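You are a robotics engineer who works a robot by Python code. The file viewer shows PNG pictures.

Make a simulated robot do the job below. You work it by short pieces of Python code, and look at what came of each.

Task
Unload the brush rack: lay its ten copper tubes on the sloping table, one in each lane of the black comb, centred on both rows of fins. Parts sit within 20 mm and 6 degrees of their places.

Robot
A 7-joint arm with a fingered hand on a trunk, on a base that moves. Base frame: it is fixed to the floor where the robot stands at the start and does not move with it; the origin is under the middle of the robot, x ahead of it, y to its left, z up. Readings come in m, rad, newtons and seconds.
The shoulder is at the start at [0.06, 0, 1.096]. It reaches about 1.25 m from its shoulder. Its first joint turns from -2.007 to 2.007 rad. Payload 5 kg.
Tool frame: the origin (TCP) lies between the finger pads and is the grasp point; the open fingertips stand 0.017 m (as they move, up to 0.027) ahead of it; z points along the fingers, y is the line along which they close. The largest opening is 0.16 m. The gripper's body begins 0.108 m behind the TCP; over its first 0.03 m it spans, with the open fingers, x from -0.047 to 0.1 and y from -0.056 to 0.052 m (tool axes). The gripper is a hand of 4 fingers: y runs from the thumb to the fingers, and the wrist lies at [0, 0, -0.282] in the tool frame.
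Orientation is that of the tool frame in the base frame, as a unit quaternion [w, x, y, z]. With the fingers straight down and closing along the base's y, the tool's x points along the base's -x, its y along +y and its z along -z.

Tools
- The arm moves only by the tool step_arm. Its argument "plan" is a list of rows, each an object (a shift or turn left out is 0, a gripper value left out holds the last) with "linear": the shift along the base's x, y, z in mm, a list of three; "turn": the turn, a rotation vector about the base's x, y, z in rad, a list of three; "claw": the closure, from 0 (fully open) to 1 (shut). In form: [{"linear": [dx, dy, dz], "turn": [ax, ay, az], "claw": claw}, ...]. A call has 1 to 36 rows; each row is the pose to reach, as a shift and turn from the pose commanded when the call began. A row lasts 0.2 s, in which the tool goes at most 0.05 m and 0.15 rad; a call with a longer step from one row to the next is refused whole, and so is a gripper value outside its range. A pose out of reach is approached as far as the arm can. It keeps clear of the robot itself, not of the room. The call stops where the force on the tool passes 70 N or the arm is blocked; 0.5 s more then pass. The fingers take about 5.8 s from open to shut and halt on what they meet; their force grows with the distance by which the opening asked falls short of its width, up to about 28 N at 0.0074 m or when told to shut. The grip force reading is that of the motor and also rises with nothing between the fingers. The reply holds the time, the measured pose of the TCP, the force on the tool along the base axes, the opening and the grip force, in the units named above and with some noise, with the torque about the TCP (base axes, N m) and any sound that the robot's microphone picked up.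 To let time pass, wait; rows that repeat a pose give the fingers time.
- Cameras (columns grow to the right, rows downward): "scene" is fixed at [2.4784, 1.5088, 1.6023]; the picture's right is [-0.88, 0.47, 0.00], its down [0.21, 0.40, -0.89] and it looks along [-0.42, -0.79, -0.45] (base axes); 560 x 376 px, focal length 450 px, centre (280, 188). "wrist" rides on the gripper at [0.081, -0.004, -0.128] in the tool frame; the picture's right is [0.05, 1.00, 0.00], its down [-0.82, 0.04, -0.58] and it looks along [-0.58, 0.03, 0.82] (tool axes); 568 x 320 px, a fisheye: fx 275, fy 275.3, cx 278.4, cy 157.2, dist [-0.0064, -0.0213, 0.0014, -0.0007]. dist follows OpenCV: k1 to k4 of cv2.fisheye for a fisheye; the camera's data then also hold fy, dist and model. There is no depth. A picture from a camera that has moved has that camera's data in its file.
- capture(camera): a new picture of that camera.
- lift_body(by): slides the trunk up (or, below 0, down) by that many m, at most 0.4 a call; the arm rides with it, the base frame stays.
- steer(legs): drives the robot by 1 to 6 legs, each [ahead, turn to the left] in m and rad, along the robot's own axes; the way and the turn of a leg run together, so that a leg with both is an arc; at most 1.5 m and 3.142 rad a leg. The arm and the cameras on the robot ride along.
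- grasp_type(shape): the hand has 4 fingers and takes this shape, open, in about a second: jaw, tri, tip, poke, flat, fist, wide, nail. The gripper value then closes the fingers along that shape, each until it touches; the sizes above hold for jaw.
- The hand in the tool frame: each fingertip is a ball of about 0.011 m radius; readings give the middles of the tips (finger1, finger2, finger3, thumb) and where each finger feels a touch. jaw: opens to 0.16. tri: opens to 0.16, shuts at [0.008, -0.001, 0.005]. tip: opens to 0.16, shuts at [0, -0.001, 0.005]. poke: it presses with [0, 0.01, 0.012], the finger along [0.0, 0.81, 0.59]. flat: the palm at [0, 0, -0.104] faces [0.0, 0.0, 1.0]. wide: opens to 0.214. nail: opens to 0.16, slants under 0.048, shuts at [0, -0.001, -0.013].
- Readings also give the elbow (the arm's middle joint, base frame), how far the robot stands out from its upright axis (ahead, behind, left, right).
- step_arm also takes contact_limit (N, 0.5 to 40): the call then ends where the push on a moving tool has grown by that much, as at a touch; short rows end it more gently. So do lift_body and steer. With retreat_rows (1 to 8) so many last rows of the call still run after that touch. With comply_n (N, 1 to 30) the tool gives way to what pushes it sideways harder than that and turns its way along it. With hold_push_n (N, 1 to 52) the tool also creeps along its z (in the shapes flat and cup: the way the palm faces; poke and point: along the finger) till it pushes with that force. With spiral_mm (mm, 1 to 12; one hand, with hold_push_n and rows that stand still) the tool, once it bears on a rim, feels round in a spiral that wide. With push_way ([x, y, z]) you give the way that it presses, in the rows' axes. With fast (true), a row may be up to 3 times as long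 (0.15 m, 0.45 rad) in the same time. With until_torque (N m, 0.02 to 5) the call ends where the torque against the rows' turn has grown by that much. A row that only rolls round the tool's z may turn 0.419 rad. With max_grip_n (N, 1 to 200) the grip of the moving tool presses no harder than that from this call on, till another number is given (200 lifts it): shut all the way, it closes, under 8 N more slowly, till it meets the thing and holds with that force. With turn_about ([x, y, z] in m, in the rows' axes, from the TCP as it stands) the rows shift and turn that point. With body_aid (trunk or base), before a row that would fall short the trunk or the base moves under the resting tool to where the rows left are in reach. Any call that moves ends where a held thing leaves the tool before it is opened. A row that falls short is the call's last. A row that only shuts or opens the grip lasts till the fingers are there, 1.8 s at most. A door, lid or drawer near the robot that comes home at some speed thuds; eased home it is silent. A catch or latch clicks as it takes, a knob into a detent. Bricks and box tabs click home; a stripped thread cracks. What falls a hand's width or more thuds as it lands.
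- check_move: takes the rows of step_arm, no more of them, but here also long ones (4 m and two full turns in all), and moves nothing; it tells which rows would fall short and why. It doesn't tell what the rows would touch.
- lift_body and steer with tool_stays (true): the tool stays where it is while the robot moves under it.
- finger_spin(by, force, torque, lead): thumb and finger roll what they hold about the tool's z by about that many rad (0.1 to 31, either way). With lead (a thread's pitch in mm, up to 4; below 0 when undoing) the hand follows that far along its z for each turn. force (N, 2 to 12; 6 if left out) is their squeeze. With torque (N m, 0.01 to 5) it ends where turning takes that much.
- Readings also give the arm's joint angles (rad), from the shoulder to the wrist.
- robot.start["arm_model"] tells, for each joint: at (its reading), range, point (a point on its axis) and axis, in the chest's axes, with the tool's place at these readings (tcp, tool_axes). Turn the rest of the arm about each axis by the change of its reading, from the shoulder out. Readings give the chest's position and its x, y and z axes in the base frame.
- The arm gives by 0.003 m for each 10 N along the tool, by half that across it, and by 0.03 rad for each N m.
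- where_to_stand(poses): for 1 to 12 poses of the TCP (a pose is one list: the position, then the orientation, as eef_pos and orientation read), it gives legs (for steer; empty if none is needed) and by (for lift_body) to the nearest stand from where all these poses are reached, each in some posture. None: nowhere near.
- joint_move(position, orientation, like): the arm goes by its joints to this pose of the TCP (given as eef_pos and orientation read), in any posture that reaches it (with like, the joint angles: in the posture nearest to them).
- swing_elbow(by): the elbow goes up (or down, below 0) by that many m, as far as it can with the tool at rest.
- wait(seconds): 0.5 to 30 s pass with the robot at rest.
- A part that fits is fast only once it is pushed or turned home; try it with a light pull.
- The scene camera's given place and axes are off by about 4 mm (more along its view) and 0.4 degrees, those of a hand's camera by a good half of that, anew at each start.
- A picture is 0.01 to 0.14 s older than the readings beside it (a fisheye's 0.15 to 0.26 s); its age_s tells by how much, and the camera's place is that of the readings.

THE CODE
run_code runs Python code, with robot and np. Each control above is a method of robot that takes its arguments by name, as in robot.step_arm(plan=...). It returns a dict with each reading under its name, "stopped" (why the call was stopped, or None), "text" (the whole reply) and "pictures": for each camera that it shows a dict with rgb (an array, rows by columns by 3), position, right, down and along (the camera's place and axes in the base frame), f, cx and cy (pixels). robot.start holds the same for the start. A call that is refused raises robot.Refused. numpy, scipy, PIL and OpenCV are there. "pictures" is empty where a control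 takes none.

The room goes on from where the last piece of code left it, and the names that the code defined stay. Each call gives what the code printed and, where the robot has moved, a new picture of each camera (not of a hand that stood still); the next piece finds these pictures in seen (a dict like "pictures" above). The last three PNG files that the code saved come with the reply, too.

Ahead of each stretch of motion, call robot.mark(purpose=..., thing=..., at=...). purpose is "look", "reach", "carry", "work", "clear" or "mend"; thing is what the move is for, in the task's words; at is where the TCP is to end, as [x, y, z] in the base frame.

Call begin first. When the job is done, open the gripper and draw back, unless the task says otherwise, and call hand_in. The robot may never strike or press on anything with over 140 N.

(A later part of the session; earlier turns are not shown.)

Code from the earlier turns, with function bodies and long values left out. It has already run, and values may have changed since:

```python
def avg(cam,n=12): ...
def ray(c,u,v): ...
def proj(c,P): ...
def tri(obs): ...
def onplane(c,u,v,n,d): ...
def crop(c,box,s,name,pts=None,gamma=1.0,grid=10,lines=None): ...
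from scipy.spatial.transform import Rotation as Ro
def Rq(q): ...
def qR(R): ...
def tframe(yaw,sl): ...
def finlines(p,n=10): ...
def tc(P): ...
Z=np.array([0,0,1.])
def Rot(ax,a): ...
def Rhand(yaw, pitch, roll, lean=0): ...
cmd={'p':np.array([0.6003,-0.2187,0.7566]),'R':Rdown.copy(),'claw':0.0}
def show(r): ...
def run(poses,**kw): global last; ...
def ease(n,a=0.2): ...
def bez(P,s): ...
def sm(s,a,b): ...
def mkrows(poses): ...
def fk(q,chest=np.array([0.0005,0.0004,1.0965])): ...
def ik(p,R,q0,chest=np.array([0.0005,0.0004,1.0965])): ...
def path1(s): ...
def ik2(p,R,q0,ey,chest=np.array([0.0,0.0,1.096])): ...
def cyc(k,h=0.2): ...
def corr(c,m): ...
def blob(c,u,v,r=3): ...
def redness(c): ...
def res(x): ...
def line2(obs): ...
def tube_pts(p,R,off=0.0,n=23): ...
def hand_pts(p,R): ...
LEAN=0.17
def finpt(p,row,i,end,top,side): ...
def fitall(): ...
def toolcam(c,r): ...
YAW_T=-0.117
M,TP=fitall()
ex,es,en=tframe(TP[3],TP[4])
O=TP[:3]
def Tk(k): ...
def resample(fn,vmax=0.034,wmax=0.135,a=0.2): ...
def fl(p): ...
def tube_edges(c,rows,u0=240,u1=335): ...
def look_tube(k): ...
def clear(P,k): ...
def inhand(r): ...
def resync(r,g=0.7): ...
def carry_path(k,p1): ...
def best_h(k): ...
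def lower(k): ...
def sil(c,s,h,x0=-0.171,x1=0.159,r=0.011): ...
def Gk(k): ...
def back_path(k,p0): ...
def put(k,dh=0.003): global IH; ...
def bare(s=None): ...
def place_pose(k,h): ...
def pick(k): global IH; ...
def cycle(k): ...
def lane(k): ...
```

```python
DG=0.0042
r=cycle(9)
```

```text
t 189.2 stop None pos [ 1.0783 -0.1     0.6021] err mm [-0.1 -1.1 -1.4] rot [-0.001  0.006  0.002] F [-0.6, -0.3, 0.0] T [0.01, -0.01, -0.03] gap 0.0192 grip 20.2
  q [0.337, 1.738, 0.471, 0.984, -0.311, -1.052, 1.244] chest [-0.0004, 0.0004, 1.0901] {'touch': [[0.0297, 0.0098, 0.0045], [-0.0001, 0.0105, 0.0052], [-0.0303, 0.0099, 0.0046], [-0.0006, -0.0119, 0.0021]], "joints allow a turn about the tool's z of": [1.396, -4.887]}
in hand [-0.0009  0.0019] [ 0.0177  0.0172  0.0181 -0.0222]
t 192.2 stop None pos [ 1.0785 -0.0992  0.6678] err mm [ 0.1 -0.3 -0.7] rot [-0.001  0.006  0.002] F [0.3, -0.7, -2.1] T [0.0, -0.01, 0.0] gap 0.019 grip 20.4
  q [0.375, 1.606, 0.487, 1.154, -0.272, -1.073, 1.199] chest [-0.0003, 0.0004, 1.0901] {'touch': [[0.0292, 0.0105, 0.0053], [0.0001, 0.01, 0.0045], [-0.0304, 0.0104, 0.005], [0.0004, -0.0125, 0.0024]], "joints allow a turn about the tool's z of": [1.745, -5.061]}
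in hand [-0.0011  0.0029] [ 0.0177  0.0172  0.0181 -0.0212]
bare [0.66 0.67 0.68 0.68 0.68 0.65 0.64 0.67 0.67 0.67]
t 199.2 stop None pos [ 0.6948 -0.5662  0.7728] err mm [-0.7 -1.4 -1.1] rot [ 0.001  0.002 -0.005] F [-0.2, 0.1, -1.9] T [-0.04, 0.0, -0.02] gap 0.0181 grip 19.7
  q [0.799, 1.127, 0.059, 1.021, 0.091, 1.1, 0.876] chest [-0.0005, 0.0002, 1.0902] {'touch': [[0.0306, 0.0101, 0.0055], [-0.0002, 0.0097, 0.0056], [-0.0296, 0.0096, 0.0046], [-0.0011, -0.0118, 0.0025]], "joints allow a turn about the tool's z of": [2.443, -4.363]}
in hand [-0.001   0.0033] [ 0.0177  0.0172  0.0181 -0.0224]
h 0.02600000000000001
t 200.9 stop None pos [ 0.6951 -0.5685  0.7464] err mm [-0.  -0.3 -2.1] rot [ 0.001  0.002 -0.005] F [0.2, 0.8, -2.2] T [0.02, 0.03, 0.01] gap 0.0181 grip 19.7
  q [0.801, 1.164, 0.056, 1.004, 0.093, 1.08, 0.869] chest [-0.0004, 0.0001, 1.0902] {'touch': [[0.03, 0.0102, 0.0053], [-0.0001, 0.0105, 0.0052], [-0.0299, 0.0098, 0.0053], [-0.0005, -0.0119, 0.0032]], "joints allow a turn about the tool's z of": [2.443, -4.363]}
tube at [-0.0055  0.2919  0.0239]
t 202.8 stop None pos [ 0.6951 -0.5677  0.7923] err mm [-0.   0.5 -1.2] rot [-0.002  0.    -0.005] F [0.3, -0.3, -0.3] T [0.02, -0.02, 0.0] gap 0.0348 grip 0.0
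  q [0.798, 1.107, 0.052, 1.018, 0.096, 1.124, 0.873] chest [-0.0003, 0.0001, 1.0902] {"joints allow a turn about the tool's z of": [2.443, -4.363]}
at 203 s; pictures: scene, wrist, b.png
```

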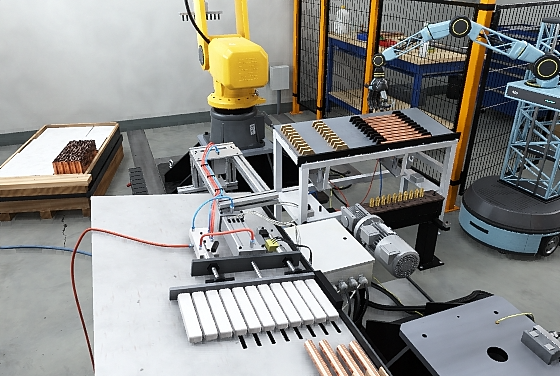

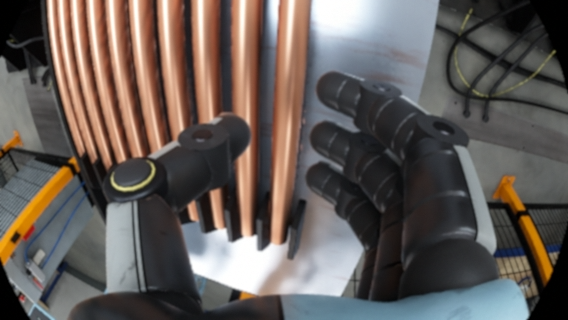

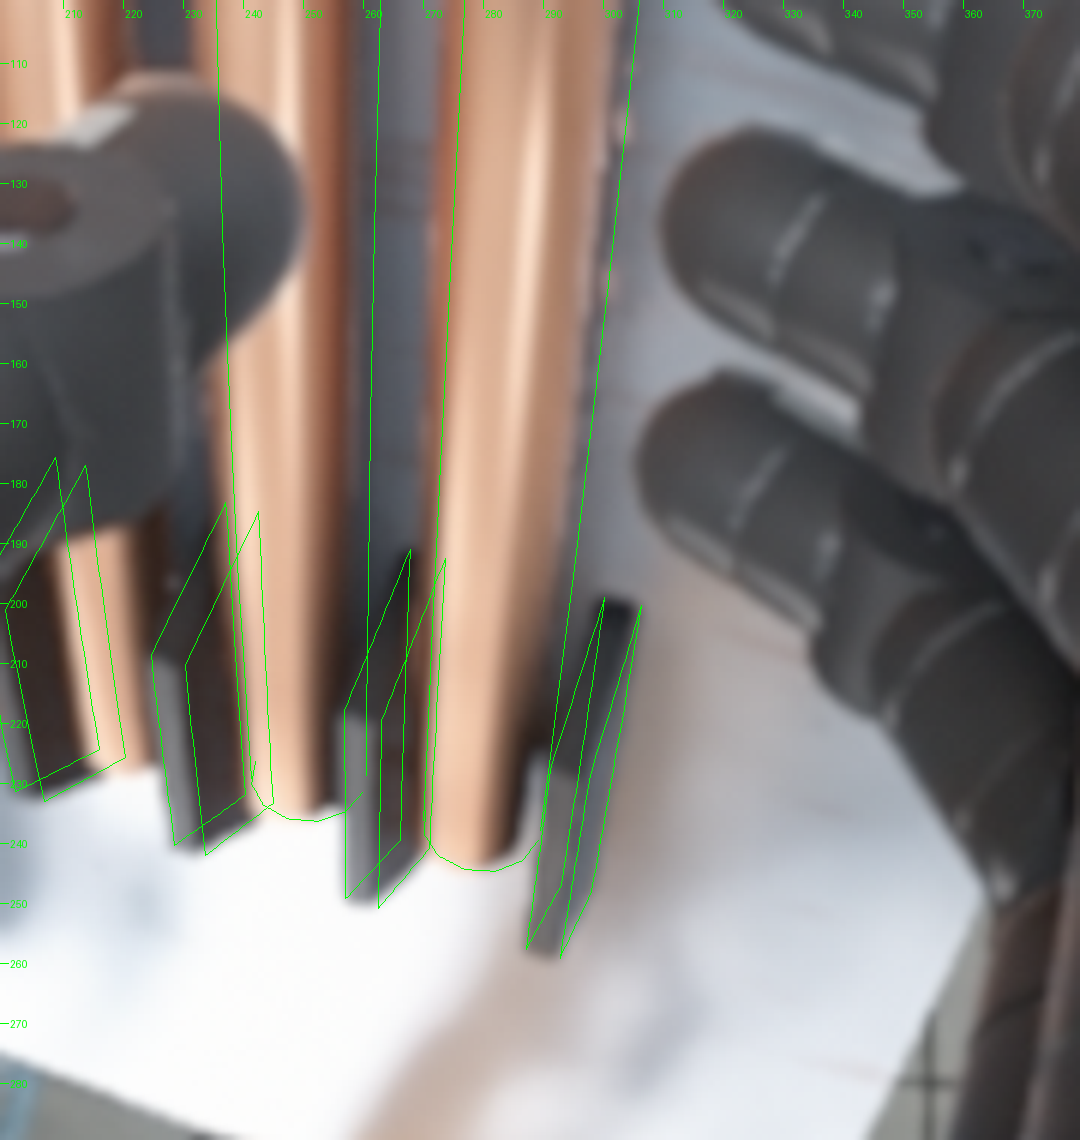

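```python
p0=cmd['p'].copy();F=np.array([0.70,-0.415,0.97])
robot.mark(purpose='clear',thing='copper tubes',at=fl(F))
r=run([(bez([p0,p0+0.12*Z,F],s),Rhand(YAW_T,0.55*s,np.pi,LEAN*(1-s)),0.0) for s in ease(20,0.25)])
c=corr(avg('wrist',8),M)
ends=[O+ex*x+es*(-0.017 if j==0 else 0.0344*(j-0.5)-0.003)+en*0.022 for j in range(10) for x in(-0.169,0.161)]
crop(c,(120,0,440,300),5,'a.png',gamma=0.7,pts=ends,grid=20)
crop(avg('scene',8),(330,100,470,220),10,'b.png',gamma=0.7)
```

```text
t 207.1 stop None pos [ 0.7011 -0.4161  0.969 ] err mm [ 1.1 -1.1 -1. ] rot [ 0.001  0.004 -0.003] F [0.3, 0.2, 0.2] T [-0.01, -0.02, -0.02] gap 0.16 grip 0.1
  q [0.941, 0.529, 0.34, 1.85, 0.351, 0.337, 0.7] chest [-0.0006, 0.0002, 1.0904] {"joints allow a turn about the tool's z of": [2.967, -4.887]}
at 207 s; pictures: scene, wrist, a.png, b.png
```

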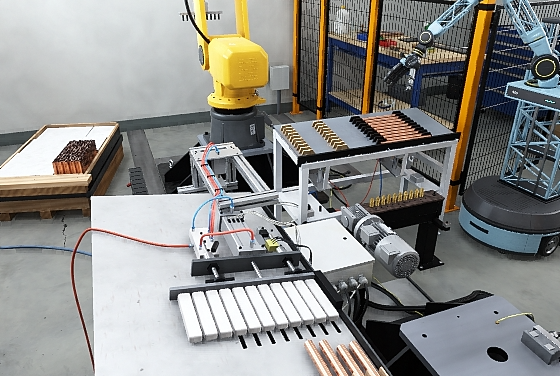

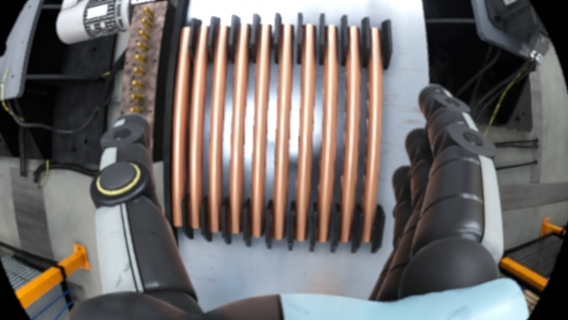

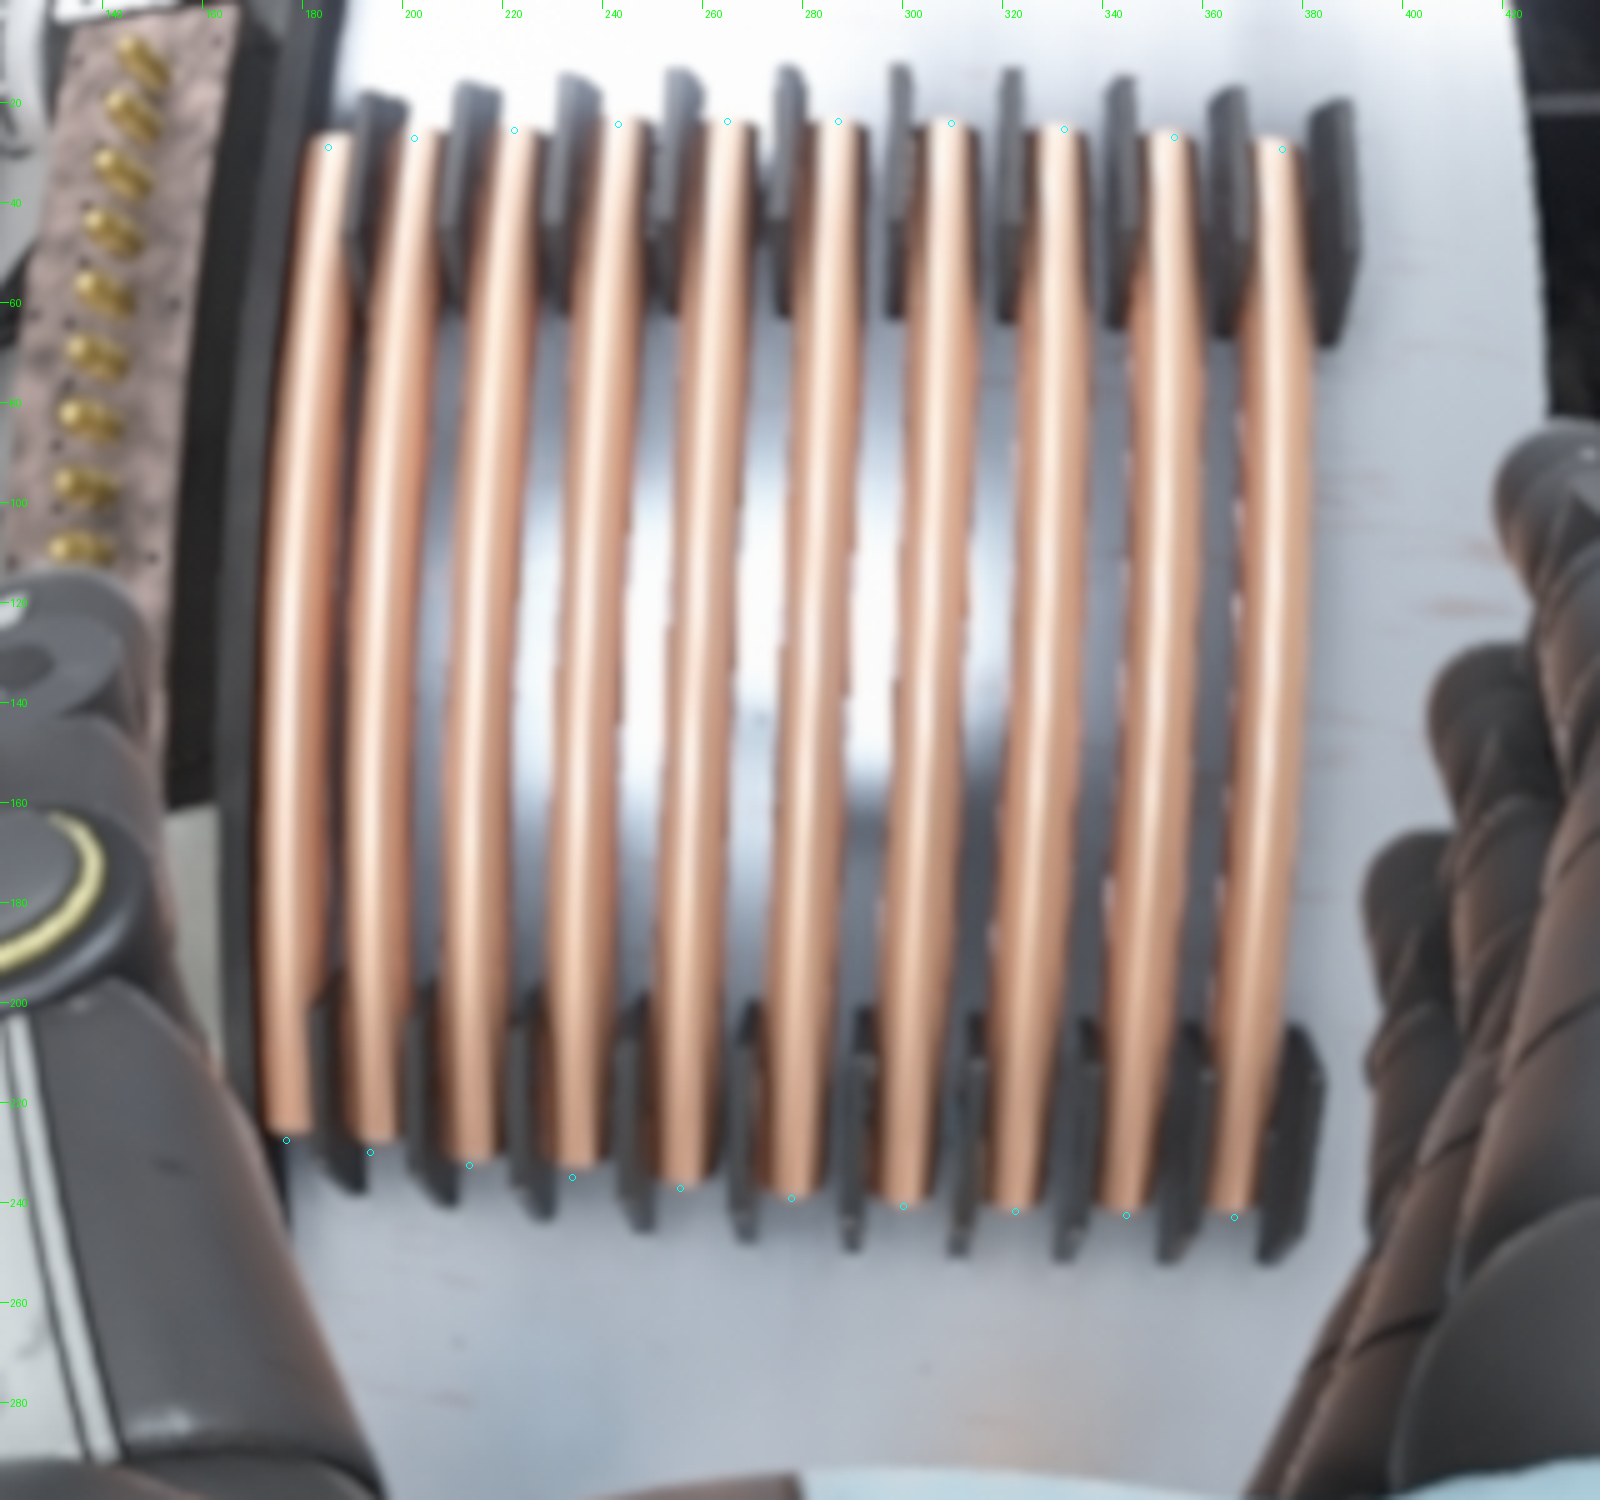

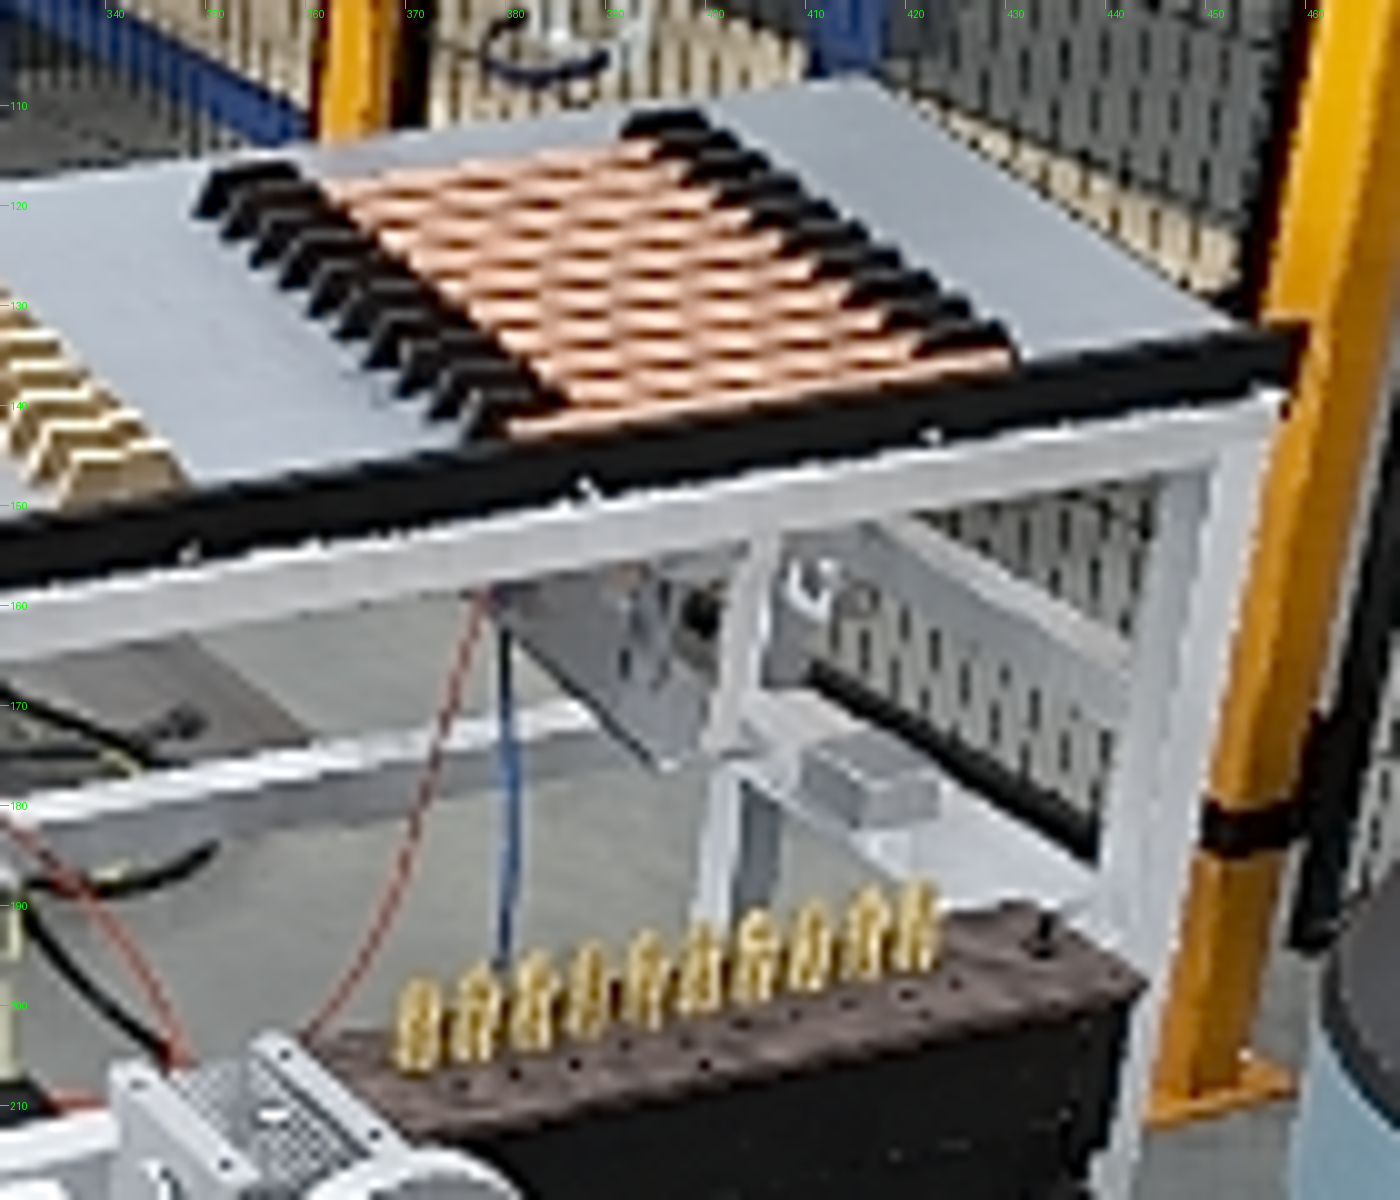

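Request:
hand_in()

```text
Handed in.
```

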